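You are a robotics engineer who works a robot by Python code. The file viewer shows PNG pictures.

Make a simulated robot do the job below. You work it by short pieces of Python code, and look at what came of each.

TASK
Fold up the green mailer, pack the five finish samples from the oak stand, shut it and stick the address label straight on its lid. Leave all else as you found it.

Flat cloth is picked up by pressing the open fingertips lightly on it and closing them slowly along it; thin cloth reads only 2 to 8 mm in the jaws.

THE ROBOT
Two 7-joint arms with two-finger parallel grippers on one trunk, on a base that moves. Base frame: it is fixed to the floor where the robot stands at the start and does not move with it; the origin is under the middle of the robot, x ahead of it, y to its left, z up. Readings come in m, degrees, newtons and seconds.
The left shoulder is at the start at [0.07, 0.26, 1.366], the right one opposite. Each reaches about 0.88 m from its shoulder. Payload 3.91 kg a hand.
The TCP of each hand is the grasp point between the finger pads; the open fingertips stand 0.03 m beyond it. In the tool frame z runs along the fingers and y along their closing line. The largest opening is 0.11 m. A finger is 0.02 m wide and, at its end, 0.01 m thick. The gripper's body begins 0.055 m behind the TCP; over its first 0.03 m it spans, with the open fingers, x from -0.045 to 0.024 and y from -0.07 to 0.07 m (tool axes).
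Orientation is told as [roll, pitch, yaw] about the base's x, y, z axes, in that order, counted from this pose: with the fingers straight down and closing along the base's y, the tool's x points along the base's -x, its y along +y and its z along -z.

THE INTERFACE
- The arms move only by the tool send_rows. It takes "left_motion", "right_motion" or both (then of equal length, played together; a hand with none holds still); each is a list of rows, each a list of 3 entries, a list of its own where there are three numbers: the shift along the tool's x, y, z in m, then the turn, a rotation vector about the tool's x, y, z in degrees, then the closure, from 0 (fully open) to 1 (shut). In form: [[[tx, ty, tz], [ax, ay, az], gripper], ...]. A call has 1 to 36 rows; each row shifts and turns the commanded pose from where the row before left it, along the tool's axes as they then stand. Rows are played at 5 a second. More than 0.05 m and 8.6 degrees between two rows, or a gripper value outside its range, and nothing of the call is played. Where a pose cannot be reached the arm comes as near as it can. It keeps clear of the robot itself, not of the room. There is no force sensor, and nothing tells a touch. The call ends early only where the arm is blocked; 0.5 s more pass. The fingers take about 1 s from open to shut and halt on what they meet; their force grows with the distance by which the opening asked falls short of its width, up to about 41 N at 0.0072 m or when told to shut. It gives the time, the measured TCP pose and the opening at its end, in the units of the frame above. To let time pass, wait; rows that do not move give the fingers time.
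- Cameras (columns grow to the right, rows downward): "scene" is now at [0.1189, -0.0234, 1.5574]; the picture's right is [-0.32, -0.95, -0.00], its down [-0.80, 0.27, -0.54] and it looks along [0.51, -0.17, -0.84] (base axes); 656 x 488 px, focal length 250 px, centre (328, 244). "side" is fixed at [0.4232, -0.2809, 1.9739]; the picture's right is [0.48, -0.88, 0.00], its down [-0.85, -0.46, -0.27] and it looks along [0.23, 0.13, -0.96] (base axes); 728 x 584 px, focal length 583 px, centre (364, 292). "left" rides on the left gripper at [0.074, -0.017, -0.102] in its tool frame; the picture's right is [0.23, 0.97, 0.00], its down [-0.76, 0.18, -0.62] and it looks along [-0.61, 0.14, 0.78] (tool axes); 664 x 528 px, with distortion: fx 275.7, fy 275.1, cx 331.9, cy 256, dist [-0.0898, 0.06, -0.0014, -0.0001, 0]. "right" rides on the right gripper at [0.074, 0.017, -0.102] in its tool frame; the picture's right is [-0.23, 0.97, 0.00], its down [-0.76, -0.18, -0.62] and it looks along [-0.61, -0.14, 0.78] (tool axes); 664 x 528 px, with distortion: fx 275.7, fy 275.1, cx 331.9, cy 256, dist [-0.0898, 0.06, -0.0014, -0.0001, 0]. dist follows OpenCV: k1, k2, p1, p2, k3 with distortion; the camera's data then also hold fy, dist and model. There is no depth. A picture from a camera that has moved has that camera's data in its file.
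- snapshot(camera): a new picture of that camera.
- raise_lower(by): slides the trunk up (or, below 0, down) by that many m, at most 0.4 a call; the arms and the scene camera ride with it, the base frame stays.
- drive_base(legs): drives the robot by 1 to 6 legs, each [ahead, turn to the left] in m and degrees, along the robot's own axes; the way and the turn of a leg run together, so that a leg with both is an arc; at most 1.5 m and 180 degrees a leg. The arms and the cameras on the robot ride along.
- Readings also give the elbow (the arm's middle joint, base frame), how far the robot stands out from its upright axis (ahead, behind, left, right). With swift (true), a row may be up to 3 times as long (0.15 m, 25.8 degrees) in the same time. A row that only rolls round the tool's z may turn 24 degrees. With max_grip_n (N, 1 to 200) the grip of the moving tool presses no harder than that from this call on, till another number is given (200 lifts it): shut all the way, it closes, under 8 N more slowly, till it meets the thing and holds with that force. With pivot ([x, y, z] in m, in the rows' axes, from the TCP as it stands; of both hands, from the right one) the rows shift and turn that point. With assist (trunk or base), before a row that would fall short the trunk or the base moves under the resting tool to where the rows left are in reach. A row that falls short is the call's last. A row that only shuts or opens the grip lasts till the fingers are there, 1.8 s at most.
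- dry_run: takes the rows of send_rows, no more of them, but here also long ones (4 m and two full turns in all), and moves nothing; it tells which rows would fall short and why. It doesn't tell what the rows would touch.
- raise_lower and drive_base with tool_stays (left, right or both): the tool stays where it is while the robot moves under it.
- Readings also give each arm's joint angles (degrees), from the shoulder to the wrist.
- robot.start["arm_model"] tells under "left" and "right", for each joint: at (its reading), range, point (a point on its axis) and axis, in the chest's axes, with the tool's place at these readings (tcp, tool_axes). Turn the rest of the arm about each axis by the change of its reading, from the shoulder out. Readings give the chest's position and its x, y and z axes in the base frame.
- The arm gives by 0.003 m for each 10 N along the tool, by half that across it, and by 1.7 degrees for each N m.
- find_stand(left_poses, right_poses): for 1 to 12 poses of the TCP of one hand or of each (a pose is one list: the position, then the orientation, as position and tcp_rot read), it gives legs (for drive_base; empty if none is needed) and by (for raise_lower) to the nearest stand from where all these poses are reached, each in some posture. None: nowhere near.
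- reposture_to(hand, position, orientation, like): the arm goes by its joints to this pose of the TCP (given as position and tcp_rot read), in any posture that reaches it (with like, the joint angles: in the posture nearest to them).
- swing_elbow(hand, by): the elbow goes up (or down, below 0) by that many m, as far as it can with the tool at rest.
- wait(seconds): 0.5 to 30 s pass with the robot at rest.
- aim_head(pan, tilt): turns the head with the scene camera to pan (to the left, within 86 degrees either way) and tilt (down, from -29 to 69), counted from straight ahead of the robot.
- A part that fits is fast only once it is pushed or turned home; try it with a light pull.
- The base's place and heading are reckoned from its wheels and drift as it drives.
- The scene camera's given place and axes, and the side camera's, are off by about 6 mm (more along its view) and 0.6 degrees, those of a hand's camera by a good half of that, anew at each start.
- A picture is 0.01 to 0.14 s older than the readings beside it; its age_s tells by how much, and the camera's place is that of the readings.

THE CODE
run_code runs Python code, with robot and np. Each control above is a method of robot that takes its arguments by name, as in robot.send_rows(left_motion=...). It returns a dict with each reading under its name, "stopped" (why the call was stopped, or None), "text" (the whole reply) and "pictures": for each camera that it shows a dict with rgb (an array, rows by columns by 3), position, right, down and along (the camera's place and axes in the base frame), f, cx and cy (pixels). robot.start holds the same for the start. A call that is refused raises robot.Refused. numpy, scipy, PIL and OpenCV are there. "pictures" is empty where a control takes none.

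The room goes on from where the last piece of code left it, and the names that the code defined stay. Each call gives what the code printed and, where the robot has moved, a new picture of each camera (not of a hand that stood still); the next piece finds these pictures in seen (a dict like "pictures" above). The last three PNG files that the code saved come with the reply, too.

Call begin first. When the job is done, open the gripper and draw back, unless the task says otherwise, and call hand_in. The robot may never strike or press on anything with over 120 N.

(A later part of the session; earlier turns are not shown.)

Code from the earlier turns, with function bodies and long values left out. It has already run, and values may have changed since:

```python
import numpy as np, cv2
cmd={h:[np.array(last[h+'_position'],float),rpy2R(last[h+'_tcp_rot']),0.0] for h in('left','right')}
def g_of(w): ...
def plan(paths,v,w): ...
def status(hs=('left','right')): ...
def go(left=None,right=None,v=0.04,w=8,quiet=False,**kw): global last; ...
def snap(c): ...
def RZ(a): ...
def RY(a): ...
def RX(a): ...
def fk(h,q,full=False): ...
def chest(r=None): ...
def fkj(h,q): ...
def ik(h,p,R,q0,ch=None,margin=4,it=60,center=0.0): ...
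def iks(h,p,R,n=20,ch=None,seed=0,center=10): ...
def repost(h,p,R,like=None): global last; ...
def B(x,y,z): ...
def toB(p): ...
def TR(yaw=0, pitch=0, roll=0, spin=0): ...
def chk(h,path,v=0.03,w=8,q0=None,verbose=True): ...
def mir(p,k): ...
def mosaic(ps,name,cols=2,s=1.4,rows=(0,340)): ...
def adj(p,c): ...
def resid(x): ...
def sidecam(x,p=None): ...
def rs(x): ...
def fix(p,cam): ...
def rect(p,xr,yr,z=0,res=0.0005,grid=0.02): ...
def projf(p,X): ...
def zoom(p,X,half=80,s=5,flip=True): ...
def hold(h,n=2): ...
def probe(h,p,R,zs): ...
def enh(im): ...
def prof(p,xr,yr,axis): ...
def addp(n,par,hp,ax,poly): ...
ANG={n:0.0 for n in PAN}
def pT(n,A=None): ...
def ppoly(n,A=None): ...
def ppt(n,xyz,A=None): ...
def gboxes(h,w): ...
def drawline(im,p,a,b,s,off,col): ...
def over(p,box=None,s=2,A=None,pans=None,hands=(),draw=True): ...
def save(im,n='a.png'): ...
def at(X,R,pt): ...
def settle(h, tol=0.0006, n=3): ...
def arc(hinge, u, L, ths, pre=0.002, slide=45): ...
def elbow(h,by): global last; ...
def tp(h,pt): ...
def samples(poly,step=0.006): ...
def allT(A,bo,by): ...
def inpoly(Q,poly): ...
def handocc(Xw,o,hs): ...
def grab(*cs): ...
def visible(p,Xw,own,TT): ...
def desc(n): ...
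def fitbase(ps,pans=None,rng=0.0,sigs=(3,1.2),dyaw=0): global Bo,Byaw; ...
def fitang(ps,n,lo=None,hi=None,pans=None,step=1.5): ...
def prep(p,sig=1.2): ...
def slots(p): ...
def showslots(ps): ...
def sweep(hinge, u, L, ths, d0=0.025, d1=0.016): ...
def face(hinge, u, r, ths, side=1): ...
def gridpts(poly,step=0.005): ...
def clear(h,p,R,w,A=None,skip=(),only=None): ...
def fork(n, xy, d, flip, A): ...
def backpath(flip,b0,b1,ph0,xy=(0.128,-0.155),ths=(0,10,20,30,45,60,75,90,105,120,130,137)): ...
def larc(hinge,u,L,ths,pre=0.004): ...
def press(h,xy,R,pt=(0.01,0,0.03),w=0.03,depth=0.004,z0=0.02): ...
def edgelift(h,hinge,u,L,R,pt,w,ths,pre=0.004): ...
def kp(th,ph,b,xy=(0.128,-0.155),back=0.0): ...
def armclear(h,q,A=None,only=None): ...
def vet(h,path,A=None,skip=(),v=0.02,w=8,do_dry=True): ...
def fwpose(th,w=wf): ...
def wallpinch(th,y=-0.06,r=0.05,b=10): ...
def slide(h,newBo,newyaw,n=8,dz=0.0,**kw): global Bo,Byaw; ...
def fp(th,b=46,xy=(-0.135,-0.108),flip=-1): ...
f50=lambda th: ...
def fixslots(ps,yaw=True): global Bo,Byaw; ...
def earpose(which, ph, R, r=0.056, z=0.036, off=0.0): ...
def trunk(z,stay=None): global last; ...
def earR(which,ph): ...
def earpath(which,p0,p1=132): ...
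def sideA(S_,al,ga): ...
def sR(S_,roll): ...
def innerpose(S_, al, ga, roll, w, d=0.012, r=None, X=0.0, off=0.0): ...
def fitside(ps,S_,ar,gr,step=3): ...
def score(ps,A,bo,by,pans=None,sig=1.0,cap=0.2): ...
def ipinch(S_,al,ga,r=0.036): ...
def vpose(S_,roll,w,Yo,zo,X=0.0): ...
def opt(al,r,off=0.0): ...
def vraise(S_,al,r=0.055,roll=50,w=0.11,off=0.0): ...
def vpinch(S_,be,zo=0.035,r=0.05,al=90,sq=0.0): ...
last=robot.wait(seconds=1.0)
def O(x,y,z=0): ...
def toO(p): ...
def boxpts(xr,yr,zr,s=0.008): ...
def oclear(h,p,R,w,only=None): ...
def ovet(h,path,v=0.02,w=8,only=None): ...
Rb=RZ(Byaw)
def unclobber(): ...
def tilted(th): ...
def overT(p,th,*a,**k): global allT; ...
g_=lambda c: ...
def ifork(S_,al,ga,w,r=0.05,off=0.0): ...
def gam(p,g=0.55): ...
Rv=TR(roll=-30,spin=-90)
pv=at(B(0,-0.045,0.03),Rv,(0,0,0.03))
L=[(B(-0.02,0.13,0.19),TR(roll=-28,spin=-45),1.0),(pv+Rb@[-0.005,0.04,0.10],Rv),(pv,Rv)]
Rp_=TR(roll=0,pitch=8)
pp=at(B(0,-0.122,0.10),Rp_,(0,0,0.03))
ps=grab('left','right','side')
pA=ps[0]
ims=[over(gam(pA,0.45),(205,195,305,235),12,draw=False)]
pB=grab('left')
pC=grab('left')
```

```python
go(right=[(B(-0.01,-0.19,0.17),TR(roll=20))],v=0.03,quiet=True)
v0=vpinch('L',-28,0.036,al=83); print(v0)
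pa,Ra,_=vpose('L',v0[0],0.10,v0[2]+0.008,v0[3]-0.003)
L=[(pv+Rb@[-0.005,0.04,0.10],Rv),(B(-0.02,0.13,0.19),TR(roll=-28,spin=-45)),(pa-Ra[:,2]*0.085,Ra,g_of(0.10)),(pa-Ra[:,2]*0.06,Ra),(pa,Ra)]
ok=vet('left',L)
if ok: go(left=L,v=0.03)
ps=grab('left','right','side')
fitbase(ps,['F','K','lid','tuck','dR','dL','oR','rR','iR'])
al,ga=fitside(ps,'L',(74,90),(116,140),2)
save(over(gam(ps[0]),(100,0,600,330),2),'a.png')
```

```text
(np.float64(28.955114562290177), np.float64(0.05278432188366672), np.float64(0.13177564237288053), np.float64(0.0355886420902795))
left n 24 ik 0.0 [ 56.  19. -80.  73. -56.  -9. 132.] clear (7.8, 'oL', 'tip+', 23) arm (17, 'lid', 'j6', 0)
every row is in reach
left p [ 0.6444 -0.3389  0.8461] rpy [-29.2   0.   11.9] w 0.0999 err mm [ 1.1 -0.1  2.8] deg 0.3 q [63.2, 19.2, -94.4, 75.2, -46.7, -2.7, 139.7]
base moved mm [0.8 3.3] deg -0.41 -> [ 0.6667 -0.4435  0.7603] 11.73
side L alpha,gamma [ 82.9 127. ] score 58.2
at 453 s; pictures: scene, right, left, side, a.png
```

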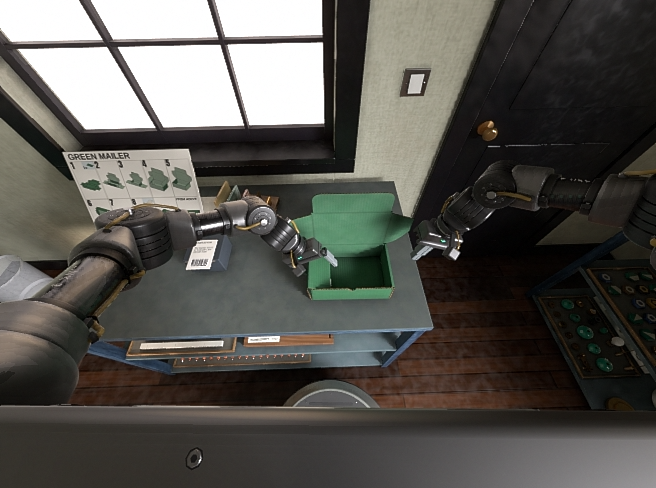

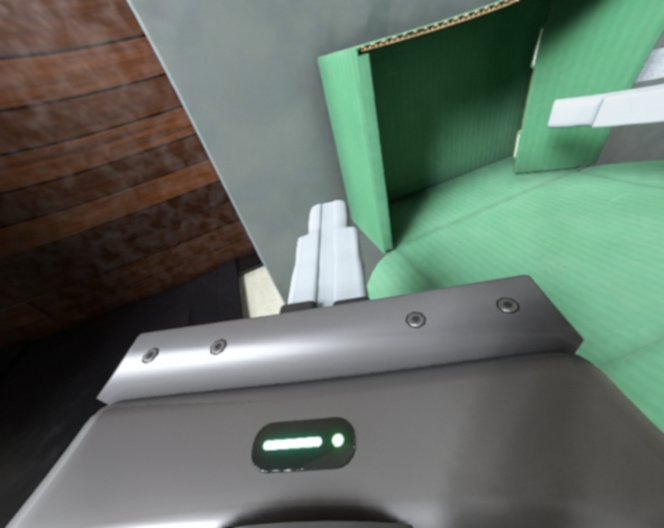

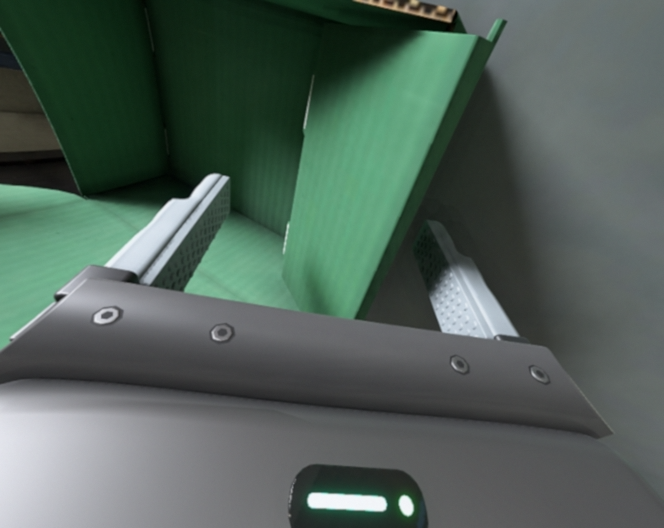

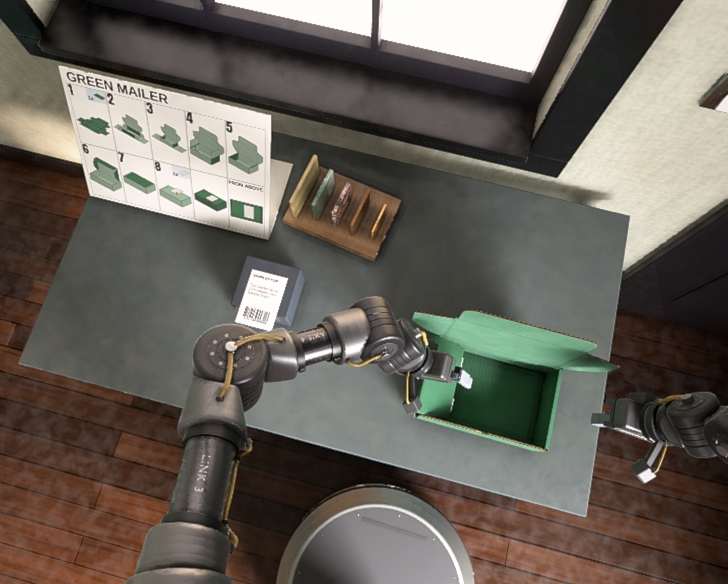

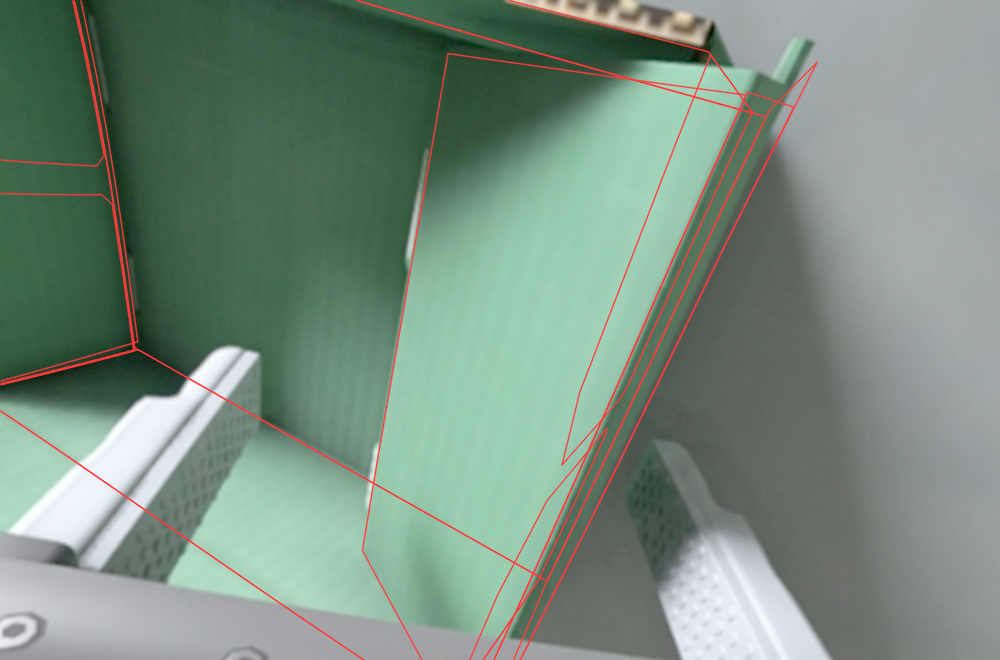

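```python
Bo=B(0,-0.0015,0); Byaw=11.95
path=[vpose('L',29,w,0.1335,0.034) for w in (0.09,0.08,0.07,0.06)]+[vpose('L',*vpinch('L',be,zo,al=a)) for be,zo,a in [(-32,.033,85),(-40,.031,87),(-47,.03,89),(-54,.029,90),(-61,.029,90)]]
ok=vet('left',path,A=sideA('L',90,150),skip=('oL','rL','iL','eFL','eKL'))
if ok:
    go(left=path,v=0.008,w=4)
    ANG.update(sideA('L',90,151))
    Rv=TR(roll=35,spin=90); pv=at(B(0,0.015,0.035),Rv,(0,0,0.03))
    Rr=[(B(-0.02,-0.14,0.19),TR(roll=28,spin=45),1.0),(pv+Rb@[-0.005,-0.04,0.10],Rv),(pv,Rv)]
    if vet('right',Rr): go(right=Rr,v=0.03)
    ps=grab('left','right','side')
    save(over(gam(ps[1],0.5),(150,100,550,340),3,draw=False),'a.png')
```

```text
left n 9 ik 0.0 [ 58.  13. -84.  68. -62. -16. 135.] clear (25.3, 'base', 'tip+', 7) arm (23, 'dL', 'j6', 7)
every row is in reach
left p [ 0.644  -0.3283  0.8258] rpy [-17.   -0.2  11.8] w 0.0348 err mm [ 1.8 -0.2  2.8] deg 0.6 q [64.9, 13.4, -97.7, 70.1, -54.4, -8.5, 142.7]
right n 18 ik 0.0 [ 60.  21. -95.  69. -41.   6.  41.] clear (5.6, 'oR', 'cam', 17) arm (16, 'dR', 'j6', 17)
every row is in reach
right p [ 0.6661 -0.4478  0.8165] rpy [  0.6 -35.3 101.8] w 0.0 err mm [-1.3 -0.7 -3.4] deg 0.6 q [67.4, 18.8, -114.0, 70.7, -26.5, 12.1, 52.2]
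at 460 s; pictures: scene, right, left, side, a.png
```

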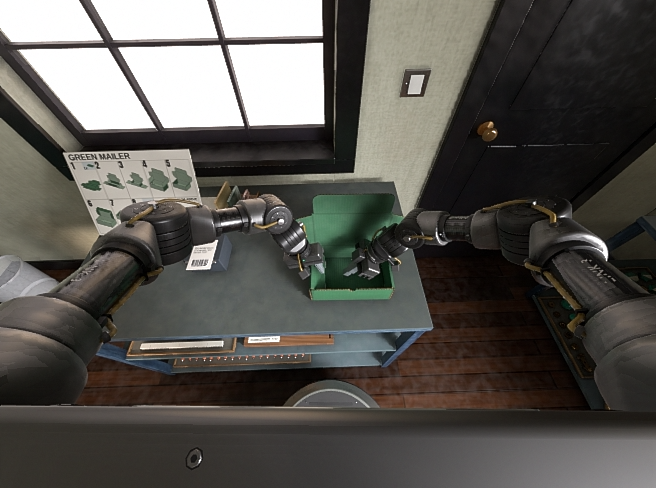

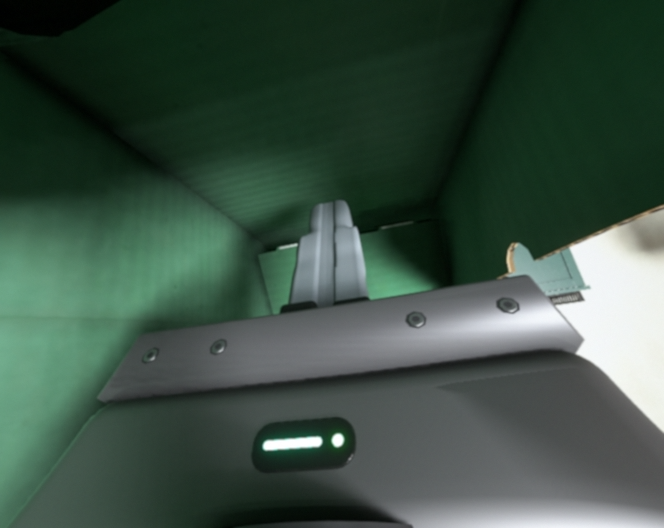

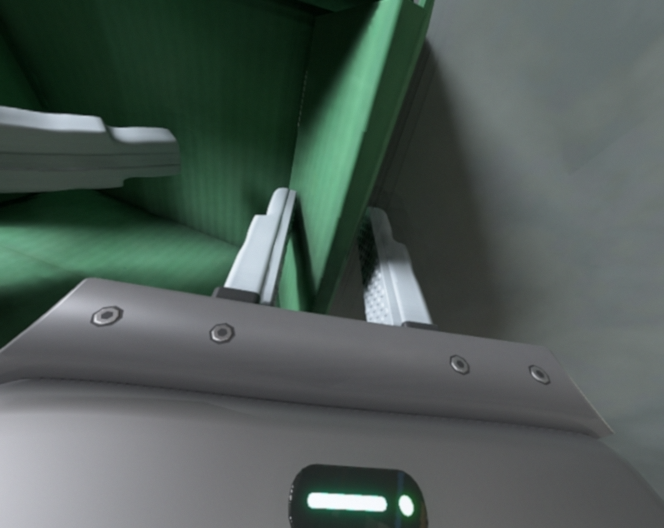

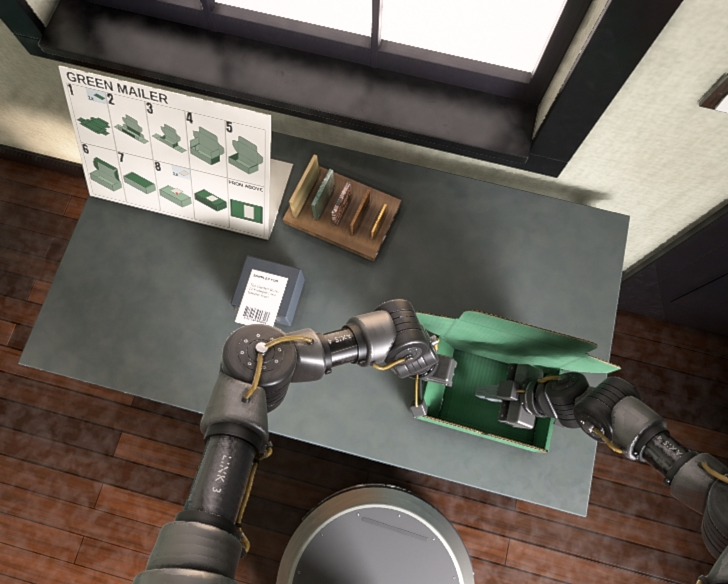

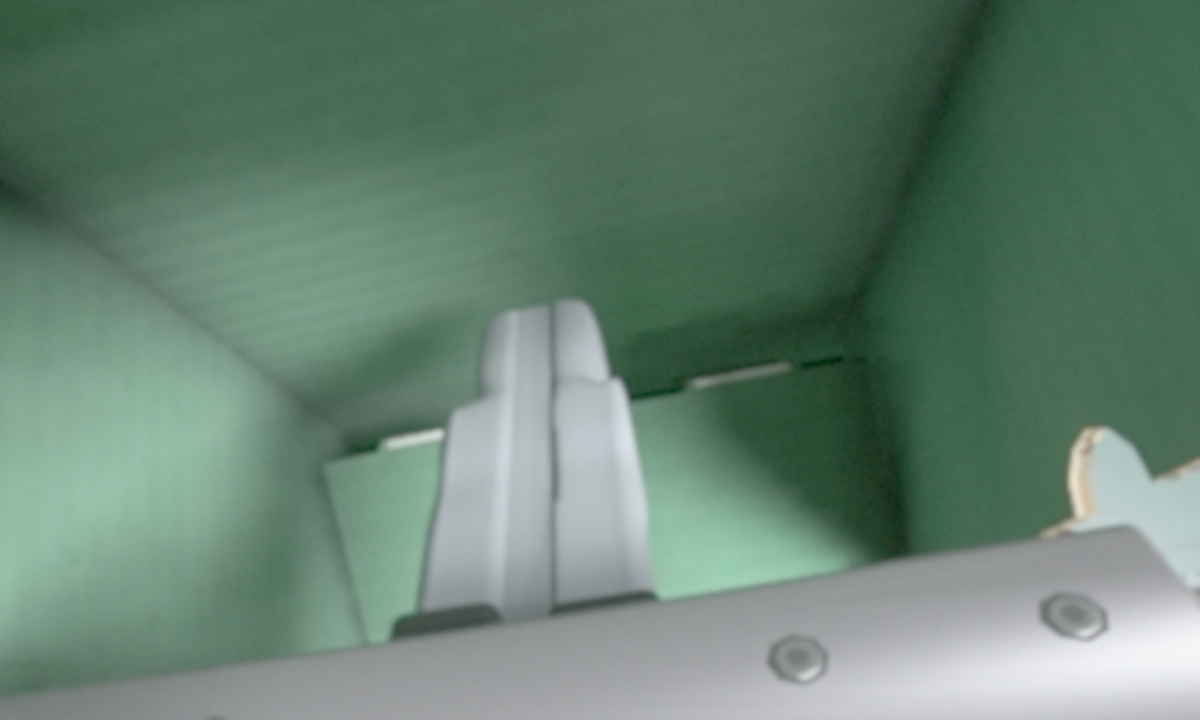

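```python
go(right=[(cmd['right'][0]+[0,0,0.008],None)],v=0.01,quiet=True)
def tabim(p):
    u=np.array(projf(p,B(-0.043,0.119,0.003))).ravel(); x,y=int(u[0]),int(u[1]); return over(gam(p,0.45),(x-50,y-18,x+50,y+18),8,draw=False)
def tips(h):
    w=last[h+'_gripper_width']; g=1 if h=='left' else -1; print('w',w,'outer',tp(h,(0,g*w/2,0.03)),'inner',tp(h,(0,-g*w/2,0.03)))
ims=[]
for r_,w,z in [(12,0.029,0.029),(8,0.023,0.030),(5,0.018,0.031),(3,0.0135,0.0315)]:
    go(left=[vpose('L',r_,w,0.1272,z)],v=0.004,w=2.5,quiet=True); tips('left'); ims.append(tabim(grab('right')))
go(left=[(None,None,1.0)],quiet=True); tips('left'); ims.append(tabim(grab('right')))
status(); save(np.vstack(ims),'a.png')
```

```text
w 0.029 outer [0.002  0.1271 0.0303] inner [0.0019 0.0988 0.0365]
w 0.0234 outer [-0.0001  0.1264  0.0316] inner [-0.0001  0.1032  0.0351]
w 0.0172 outer [0.0024 0.1249 0.0312] inner [0.0024 0.1078 0.0328]
w 0.013 outer [0.0007 0.1261 0.0327] inner [0.0007 0.1132 0.0334]
w 0.0083 outer [0.0011 0.1242 0.0323] inner [0.001  0.1159 0.0328]
left p [ 0.6428 -0.3257  0.8228] rpy [-3.2  0.  11.8] w 0.0083 err mm [ 1.1 -0.1  0.7] deg 0.2 q [67.2, 4.9, -101.3, 62.5, -64.9, -12.4, 147.7]
right p [ 0.6669 -0.4478  0.8246] rpy [  0.6 -35.2 101.7] w 0.0 err mm [-0.5 -0.7 -3.3] deg 0.5 q [68.2, 19.4, -113.6, 72.3, -27.1, 11.5, 52.7]
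at 465 s; pictures: scene, right, left, side, a.png
```

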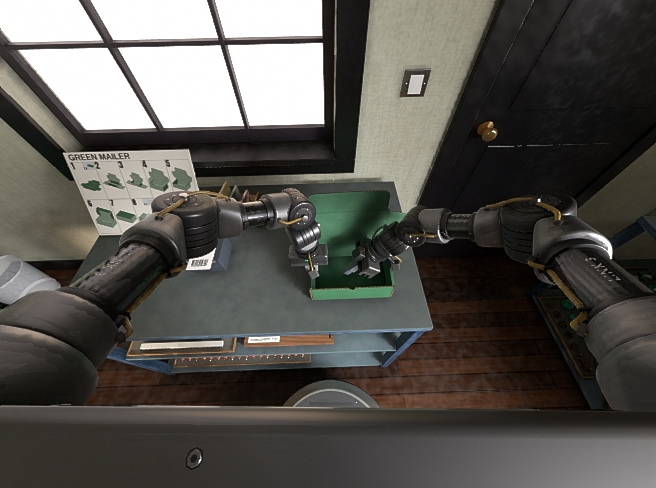

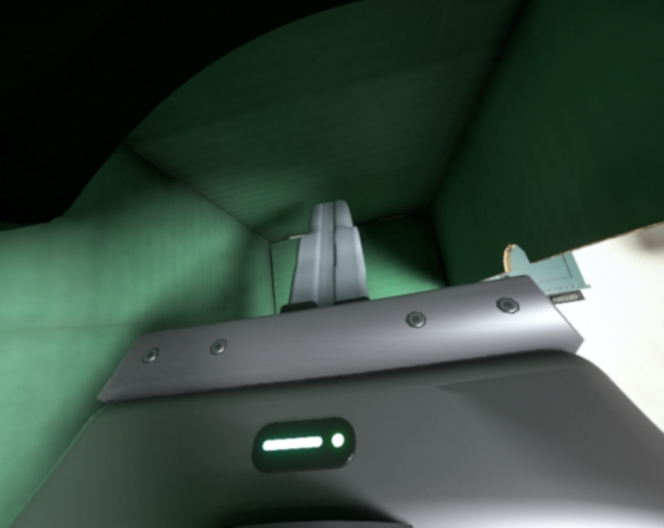

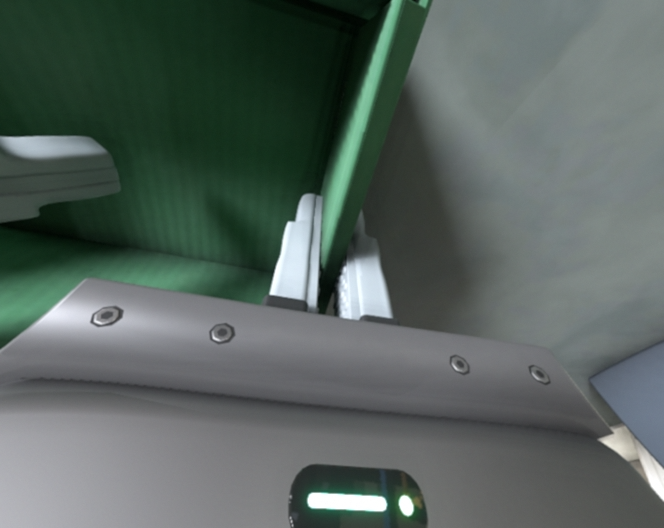

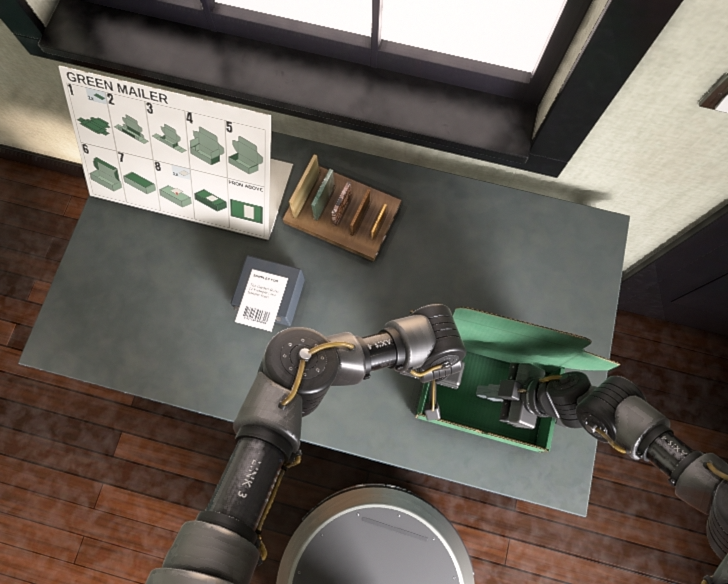

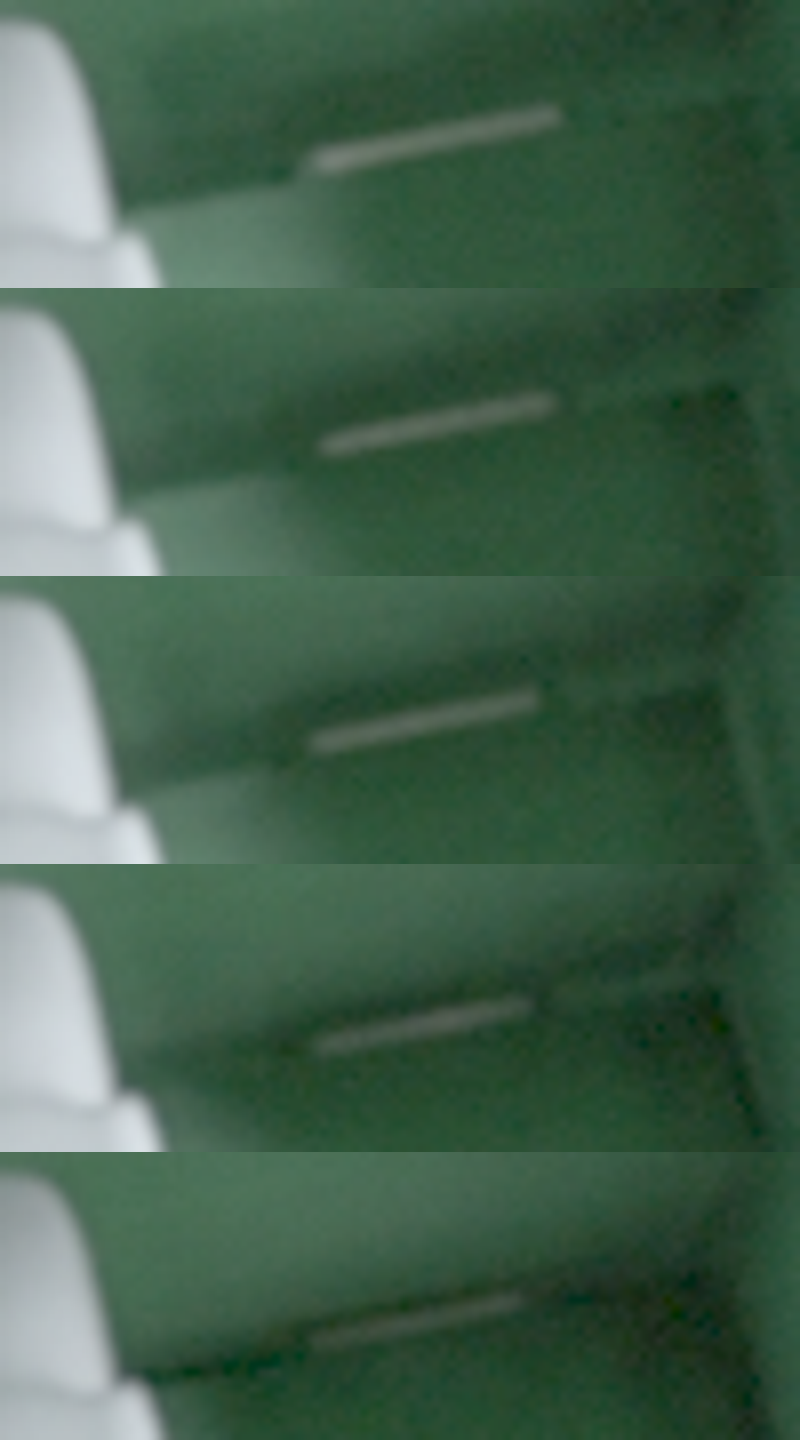

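```python
p,R,_=vpose('L',0,0.0083,0.1245,0.0315)
go(left=[(p,R,1.0)],v=0.003,w=1.2); tips('left'); ims=[tabim(grab('right'))]
go(left=[(None,None,1.0)],max_grip_n=10,quiet=True); tips('left')
for dz in (0.005,0.005,0.005):
    go(left=[(cmd['left'][0]-[0,0,dz],None,1.0)],v=0.002,quiet=True); tips('left'); ims.append(tabim(grab('right')))
status(); save(np.vstack(ims),'a.png')
```

```text
left p [ 0.644  -0.3273  0.8227] rpy [-0.4  0.1 11.9] w 0.0082 err mm [ 2.  -0.1  0.9] deg 0.4 q [67.6, 2.4, -102.1, 60.0, -67.3, -12.8, 148.6]
w 0.0082 outer [0.0018 0.1238 0.0324] inner [0.0018 0.1156 0.0324]
w 0.0082 outer [0.0018 0.124  0.0324] inner [0.0018 0.1158 0.0324]
w 0.0082 outer [0.0024 0.1238 0.0322] inner [0.0024 0.1156 0.0322]
w 0.0083 outer [0.0024 0.1238 0.0322] inner [0.0024 0.1155 0.0322]
w 0.0087 outer [0.0016 0.1234 0.0293] inner [0.0016 0.1147 0.0293]
left p [ 0.6437 -0.3282  0.8196] rpy [-0.1 -0.3 11.9] w 0.0087 err mm [ 1.7 -1.  12.8] deg 0.3 q [67.9, 1.6, -104.0, 58.5, -65.9, -11.5, 148.5]
right p [ 0.6641 -0.4486  0.8261] rpy [  0.4 -35.3 101.9] w 0.0 err mm [-3.3 -1.5 -1.8] deg 0.5 q [68.1, 19.4, -113.6, 72.3, -27.1, 11.5, 52.7]
at 469 s; pictures: scene, left, side, a.png
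```

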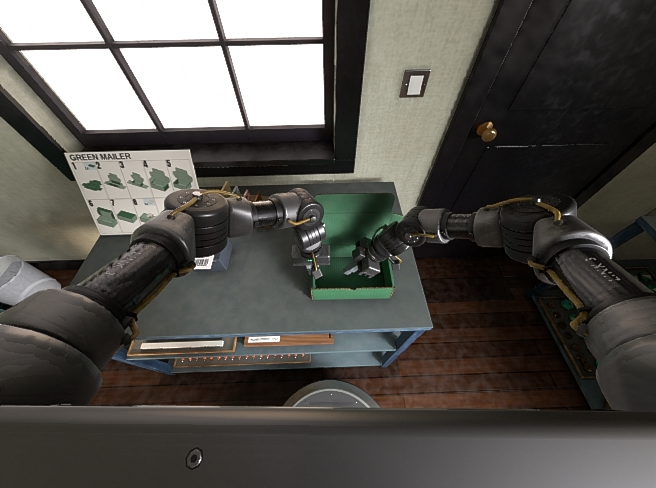

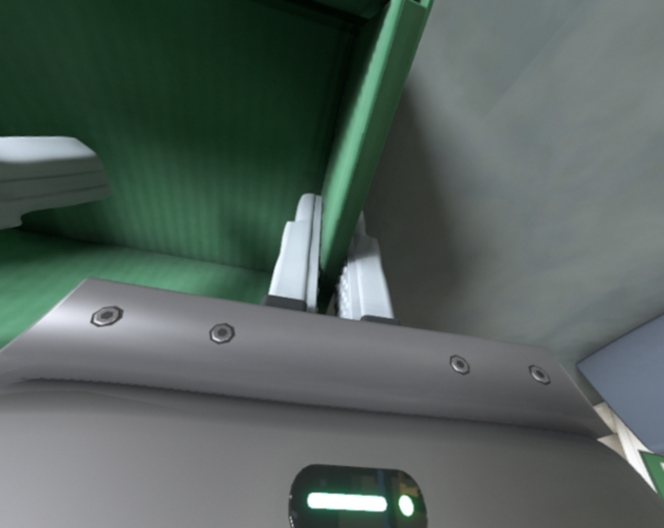

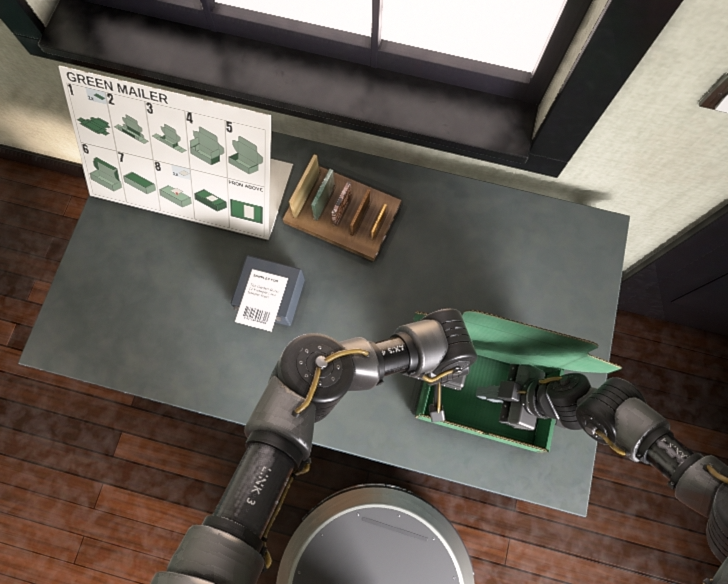

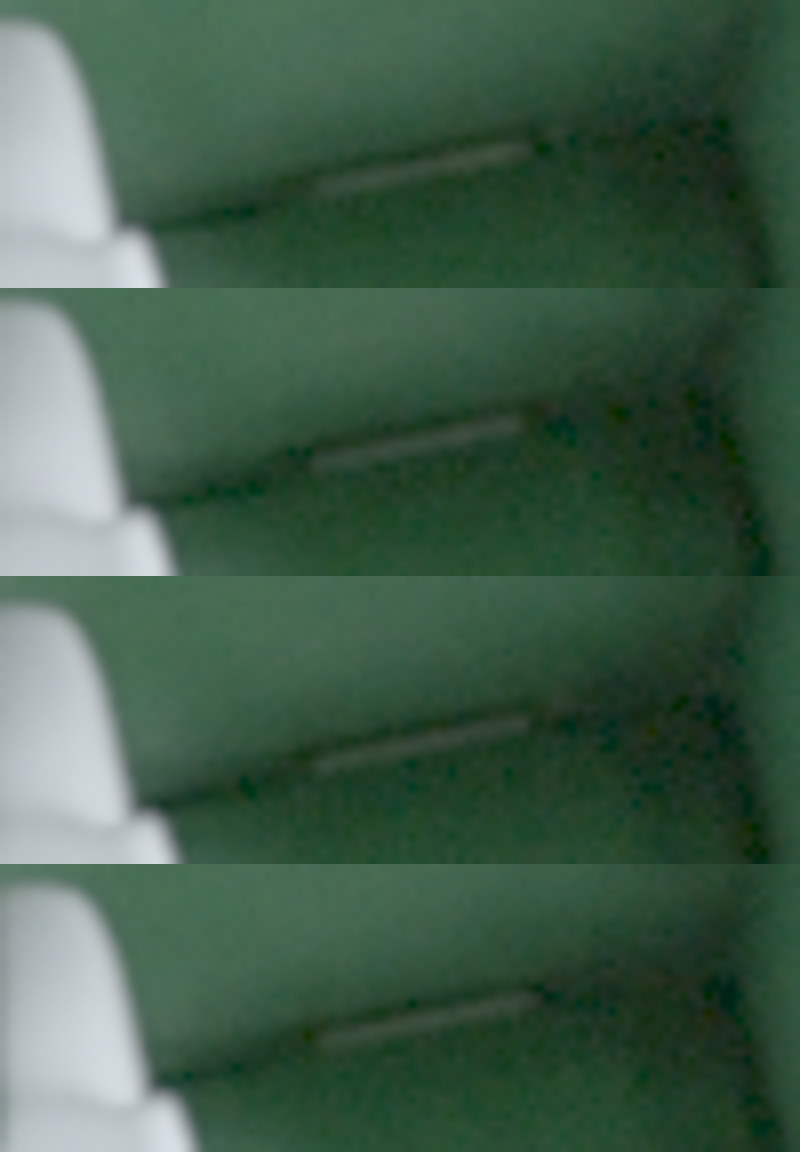

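```python
go(left=[(cmd['left'][0]+[0,0,0.009],None,1.0)],v=0.003); ims=[tabim(grab('right'))]
for w in (0.013,0.02,0.04):
    go(left=[(None,None,g_of(w))],quiet=True,max_grip_n=200); tips('left'); ims.append(tabim(grab('right')))
last=robot.wait(seconds=1.5); ims.append(tabim(grab('right')))
status(); save(np.vstack(ims),'a.png')
```

```text
left p [ 0.6437 -0.3282  0.8196] rpy [-0.1 -0.3 11.9] w 0.0085 err mm [ 1.7 -1.   3.8] deg 0.3 q [67.9, 2.0, -103.8, 59.6, -66.2, -12.0, 149.0]
w 0.0139 outer [0.0017 0.1267 0.0266] inner [0.0017 0.1128 0.0266]
w 0.0198 outer [0.0018 0.1294 0.0265] inner [0.0018 0.1096 0.0267]
w 0.04 outer [0.002  0.1394 0.0266] inner [0.002  0.0994 0.0268]
left p [ 0.6441 -0.3276  0.8169] rpy [-0.4 -0.1 11.9] w 0.04 err mm [ 2.1 -0.4  1.1] deg 0.4 q [67.5, 2.1, -103.8, 59.2, -65.6, -11.9, 148.5]
right p [ 0.6655 -0.448   0.8258] rpy [  0.6 -35.1 101.7] w 0.0 err mm [-1.9 -0.9 -2.1] deg 0.5 q [68.2, 19.4, -113.5, 72.4, -27.2, 11.4, 52.8]
at 474 s; pictures: scene, left, side, a.png
```

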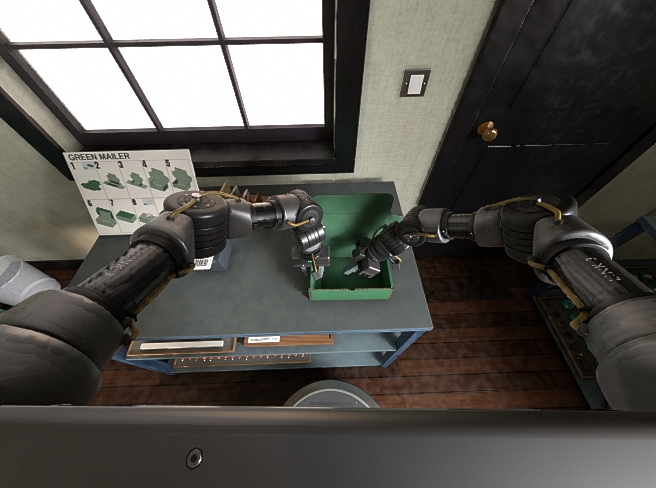

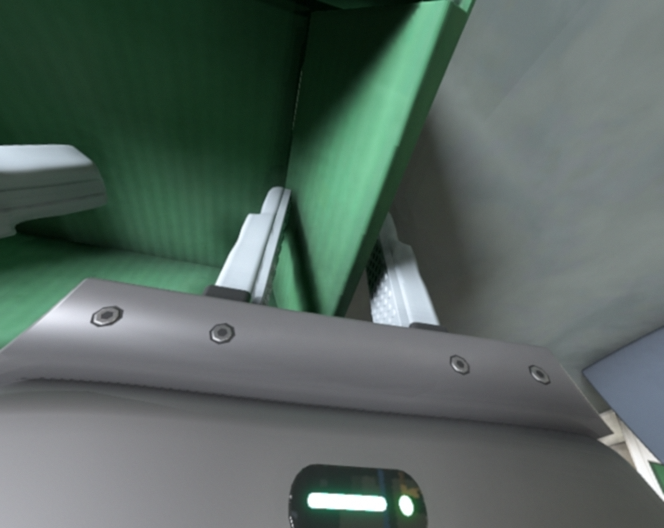

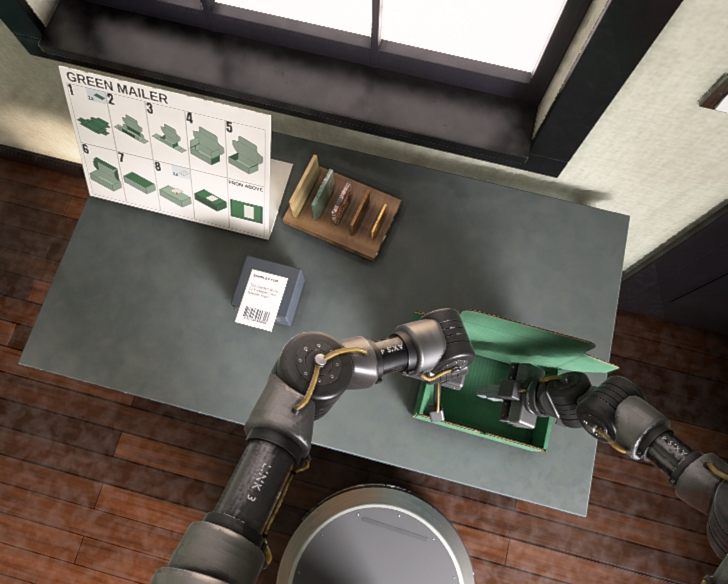

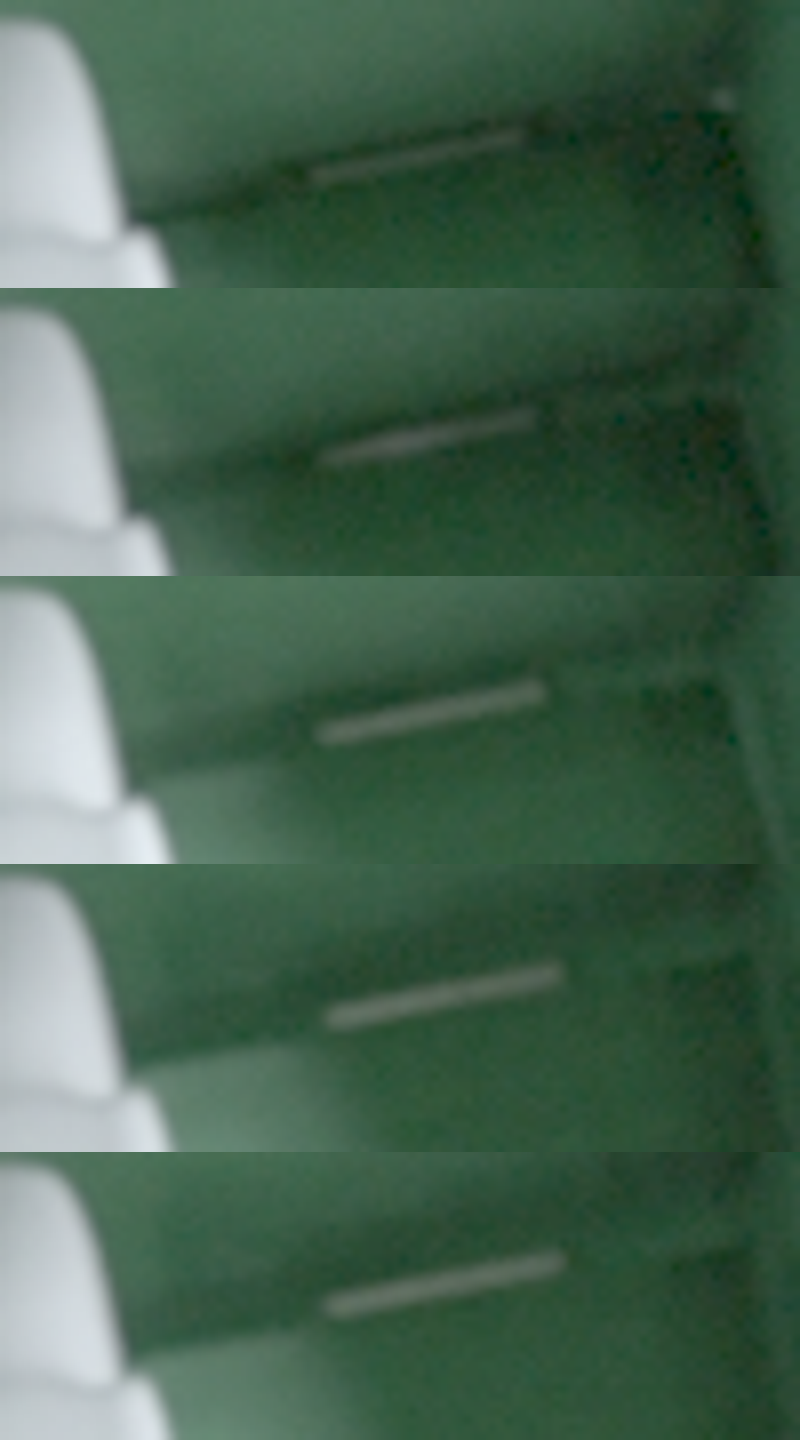

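```python
Rr=[(pv+Rb@[-0.005,-0.04,0.11],Rv),(B(-0.02,-0.2,0.19),TR(roll=28,spin=45),1.0),(B(-0.03,-0.3,0.2),TR(roll=20,pitch=10),1.0)]
go(right=Rr,v=0.03,quiet=True)
L=[vpose('L',10,0.07,0.142,0.035),vpose('L',20,0.10,0.15,0.06),(B(-0.01,0.15,0.17),TR(roll=-15,pitch=10),g_of(0.1))]
go(left=L,v=0.015,quiet=True)
ps=grab('left','right','side'); fitbase(ps,['F','K','lid','tuck','dR','dL','oR','rR','iR'],rng=0.012,dyaw=2); al,ga=fitside(ps,'L',(70,90),(110,160),3)
Rv2=TR(pitch=60); pv2=at(B(0.0,0.142,0.108),Rv2,(0,0,0.03))
L=[(pv2+[0,0,0.04],TR(pitch=40),1.0),(pv2,Rv2)]
ok=vet('left',L)
if ok:
    go(left=L,v=0.03); pE=grab('left')
    u=np.array(projf(pE,B(-0.078,0.123,0.084))).ravel(); x,y=int(u[0]),int(u[1]); print(x,y,toB(pE['position']))
    save(over(gam(pE,0.6),(x-90,y-50,x+60,y+70),7,draw=False),'a.png')
```

```text
base moved mm [-1.3  8.4] deg -0.61 -> [ 0.6639 -0.4371  0.7603] 11.34
side L alpha,gamma [ 86.2 133.7] score 90.6
left n 8 ik 0.0141 [  66.   11. -123.  103.  -38.  -91.  161.] clear (16.6, 'iL', 'tip-', 7) arm (106, 'tuck', 'j6', 0)
left hand would fall short: row 5 (row 5: joint 5, 7 at its end (1 is at the shoulder); short by 0.004 m and 7.0 degrees; another posture of the arm reaches the last pose; with assist the robot looks for a place from which the rows are in reach)
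at 480 s; pictures: scene, right, left, side
```

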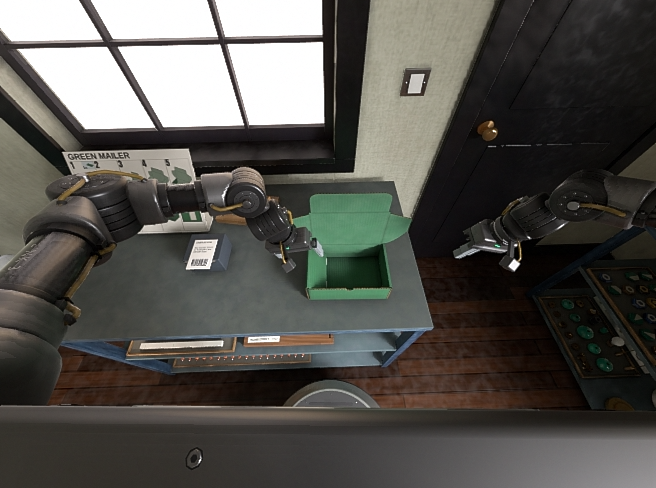

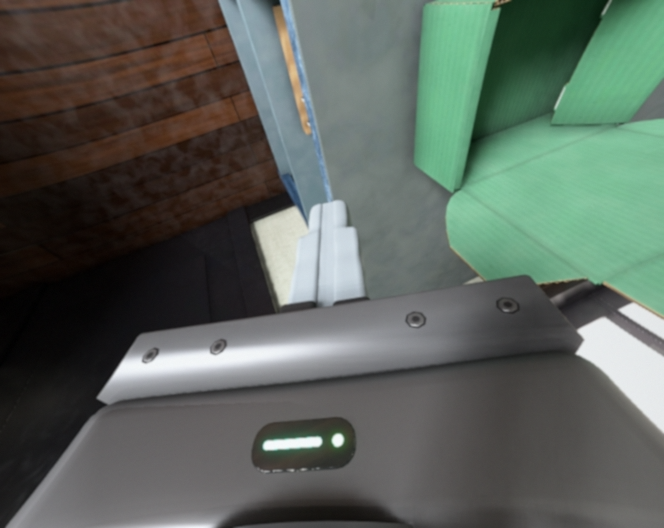

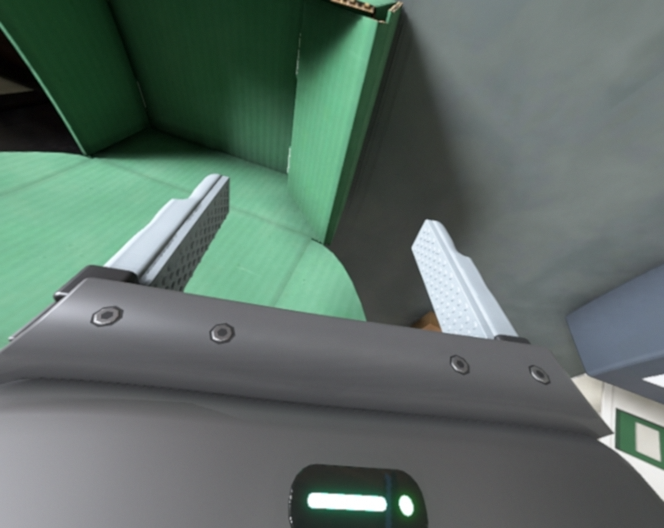

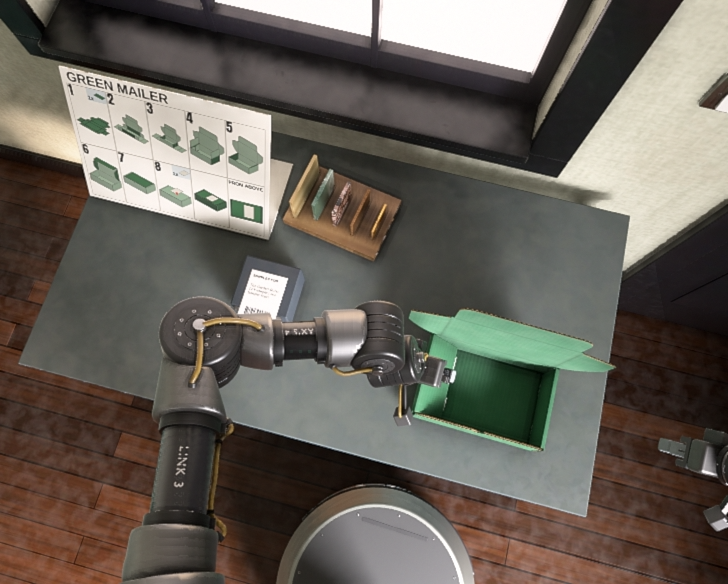

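```python
for yw,pt_ in ((-35,55),(-45,55),(-30,45)):
    Rv2=TR(yaw=yw,pitch=pt_); pv2=B(-0.15,0.122,0.112)-Rv2@np.array([0.074,-0.017,-0.102])
    L=[(pv2+[0,0,0.04],TR(yaw=yw,pitch=pt_*0.6),1.0),(pv2,Rv2)]
    ok=vet('left',L)
    if ok: break
if ok:
    go(left=L,v=0.03); pE=grab('left')
    u=np.array(projf(pE,B(-0.078,0.123,0.084))).ravel(); x,y=int(u[0]),int(u[1]); print(x,y,toB(pE['position']))
    save(over(gam(pE,0.6),(x-90,y-60,x+60,y+60),7,draw=False),'a.png')
```

```text
left n 9 ik 0.0 [  53.   23. -112.  102.   23.  -51.   66.] clear (37.9, 'F', 'fing-', 8) arm (96, 'tuck', 'j6', 0)
every row is in reach
left p [ 0.6163 -0.3821  0.8764] rpy [ -0.8 -55.3 -23.4] w 0.0 err mm [ 1.2 -0.2  2. ] deg 0.7 q [59.2, 20.3, -122.6, 101.7, 26.8, -51.7, 73.5]
504 138 [-0.1409  0.1223  0.1108]
at 483 s; pictures: scene, left, side, a.png
```

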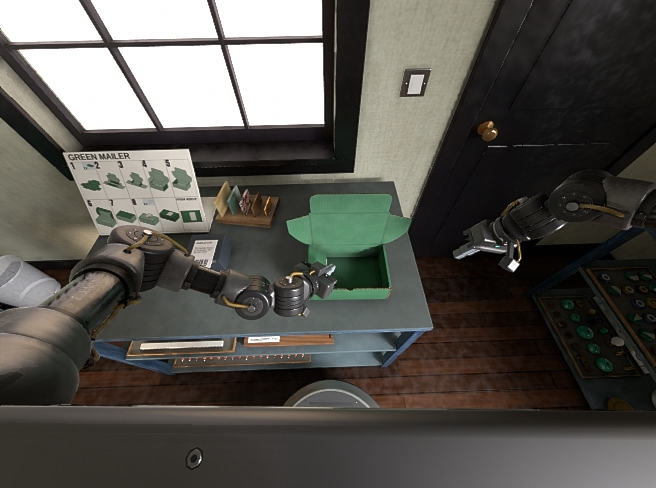

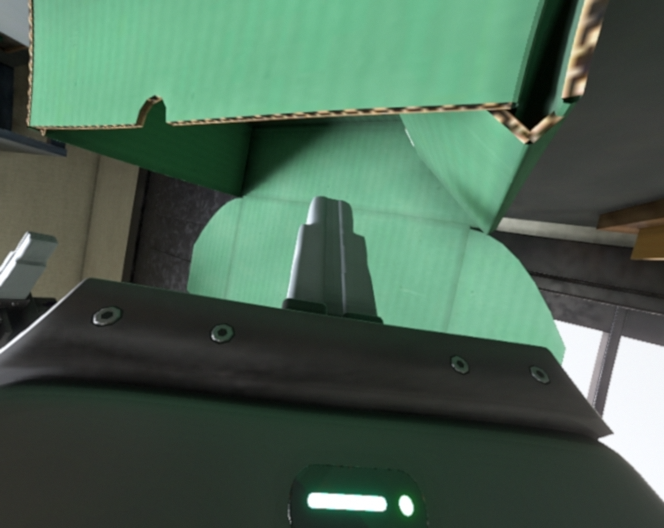

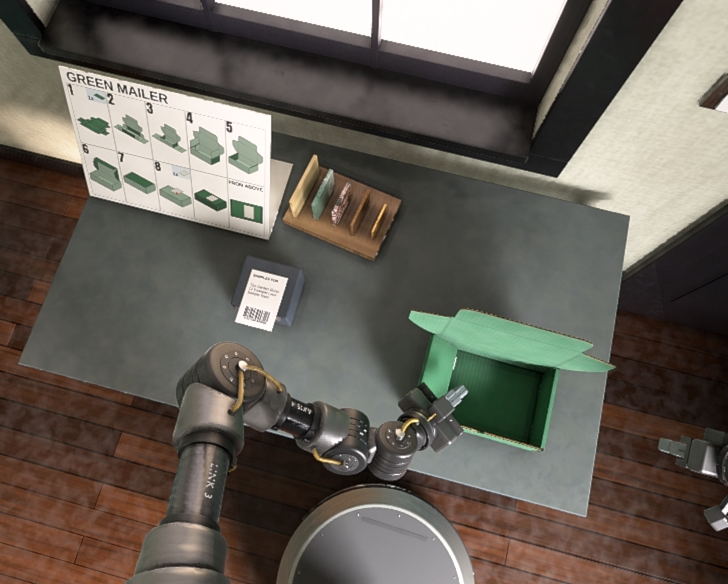

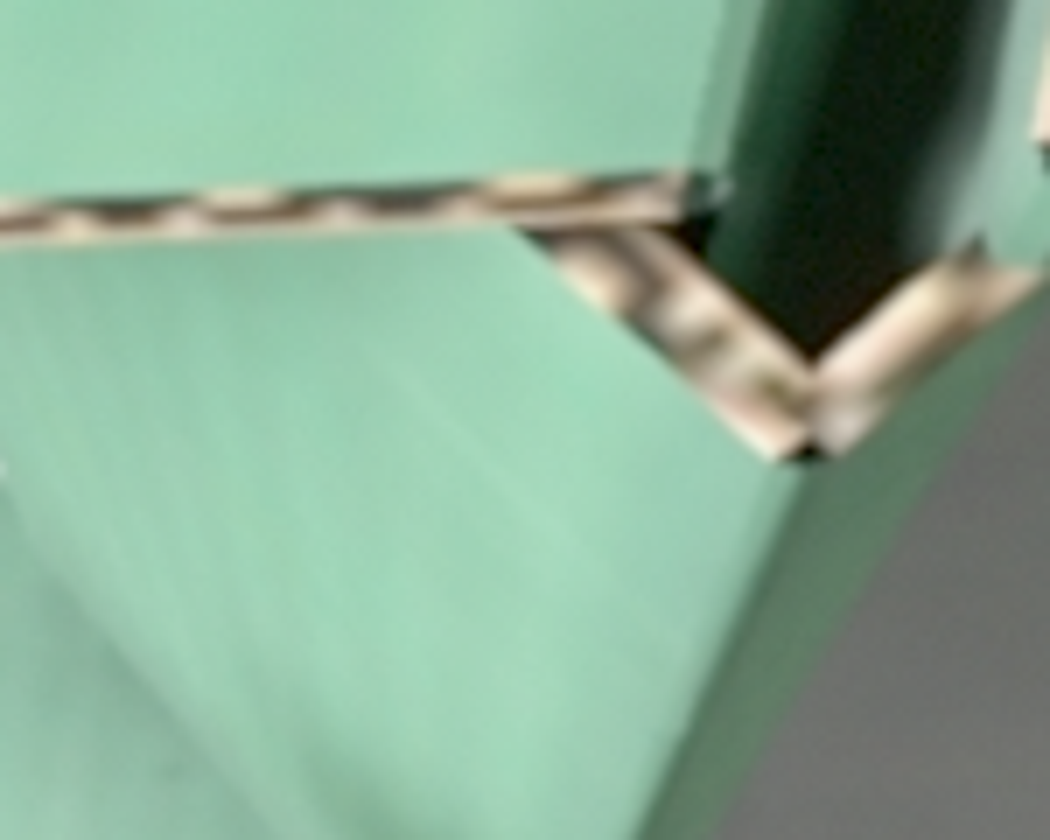

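```python
def rectX(p,X,yr,zr,res=0.00005,g=0.6):
    ys=np.arange(yr[1],yr[0],-res); zs=np.arange(zr[1],zr[0],-res); YY,ZZ=np.meshgrid(ys,zs)
    P=np.stack([np.full_like(YY,X),YY,ZZ],-1).reshape(-1,3)@RZ(Byaw).T+Bo
    uv=projf(p,P).astype(np.float32).reshape(*YY.shape,2); im=cv2.remap(gam(p,g)['rgb'],uv[...,0],uv[...,1],cv2.INTER_CUBIC)
    st=0.005 if res<0.0001 else 0.02
    for y in np.arange(np.ceil(yr[0]/st)*st,yr[1],st):
        x=int((yr[1]-y)/res); cv2.line(im,(x,0),(x,12),(255,0,0),1); cv2.putText(im,'%d'%round(y*1000),(x+2,24),0,0.45,(255,0,0),1)
    for z in np.arange(np.ceil(zr[0]/st)*st,zr[1],st):
        x=int((zr[1]-z)/res); cv2.line(im,(0,x),(12,x),(255,0,0),1); cv2.putText(im,'%d'%round(z*1000),(14,x+4),0,0.45,(255,0,0),1)
    return im
save(rectX(pE,-0.078,(0.095,0.145),(0.062,0.097)),'a.png')
```

```text
at 483 s; pictures: a.png
```

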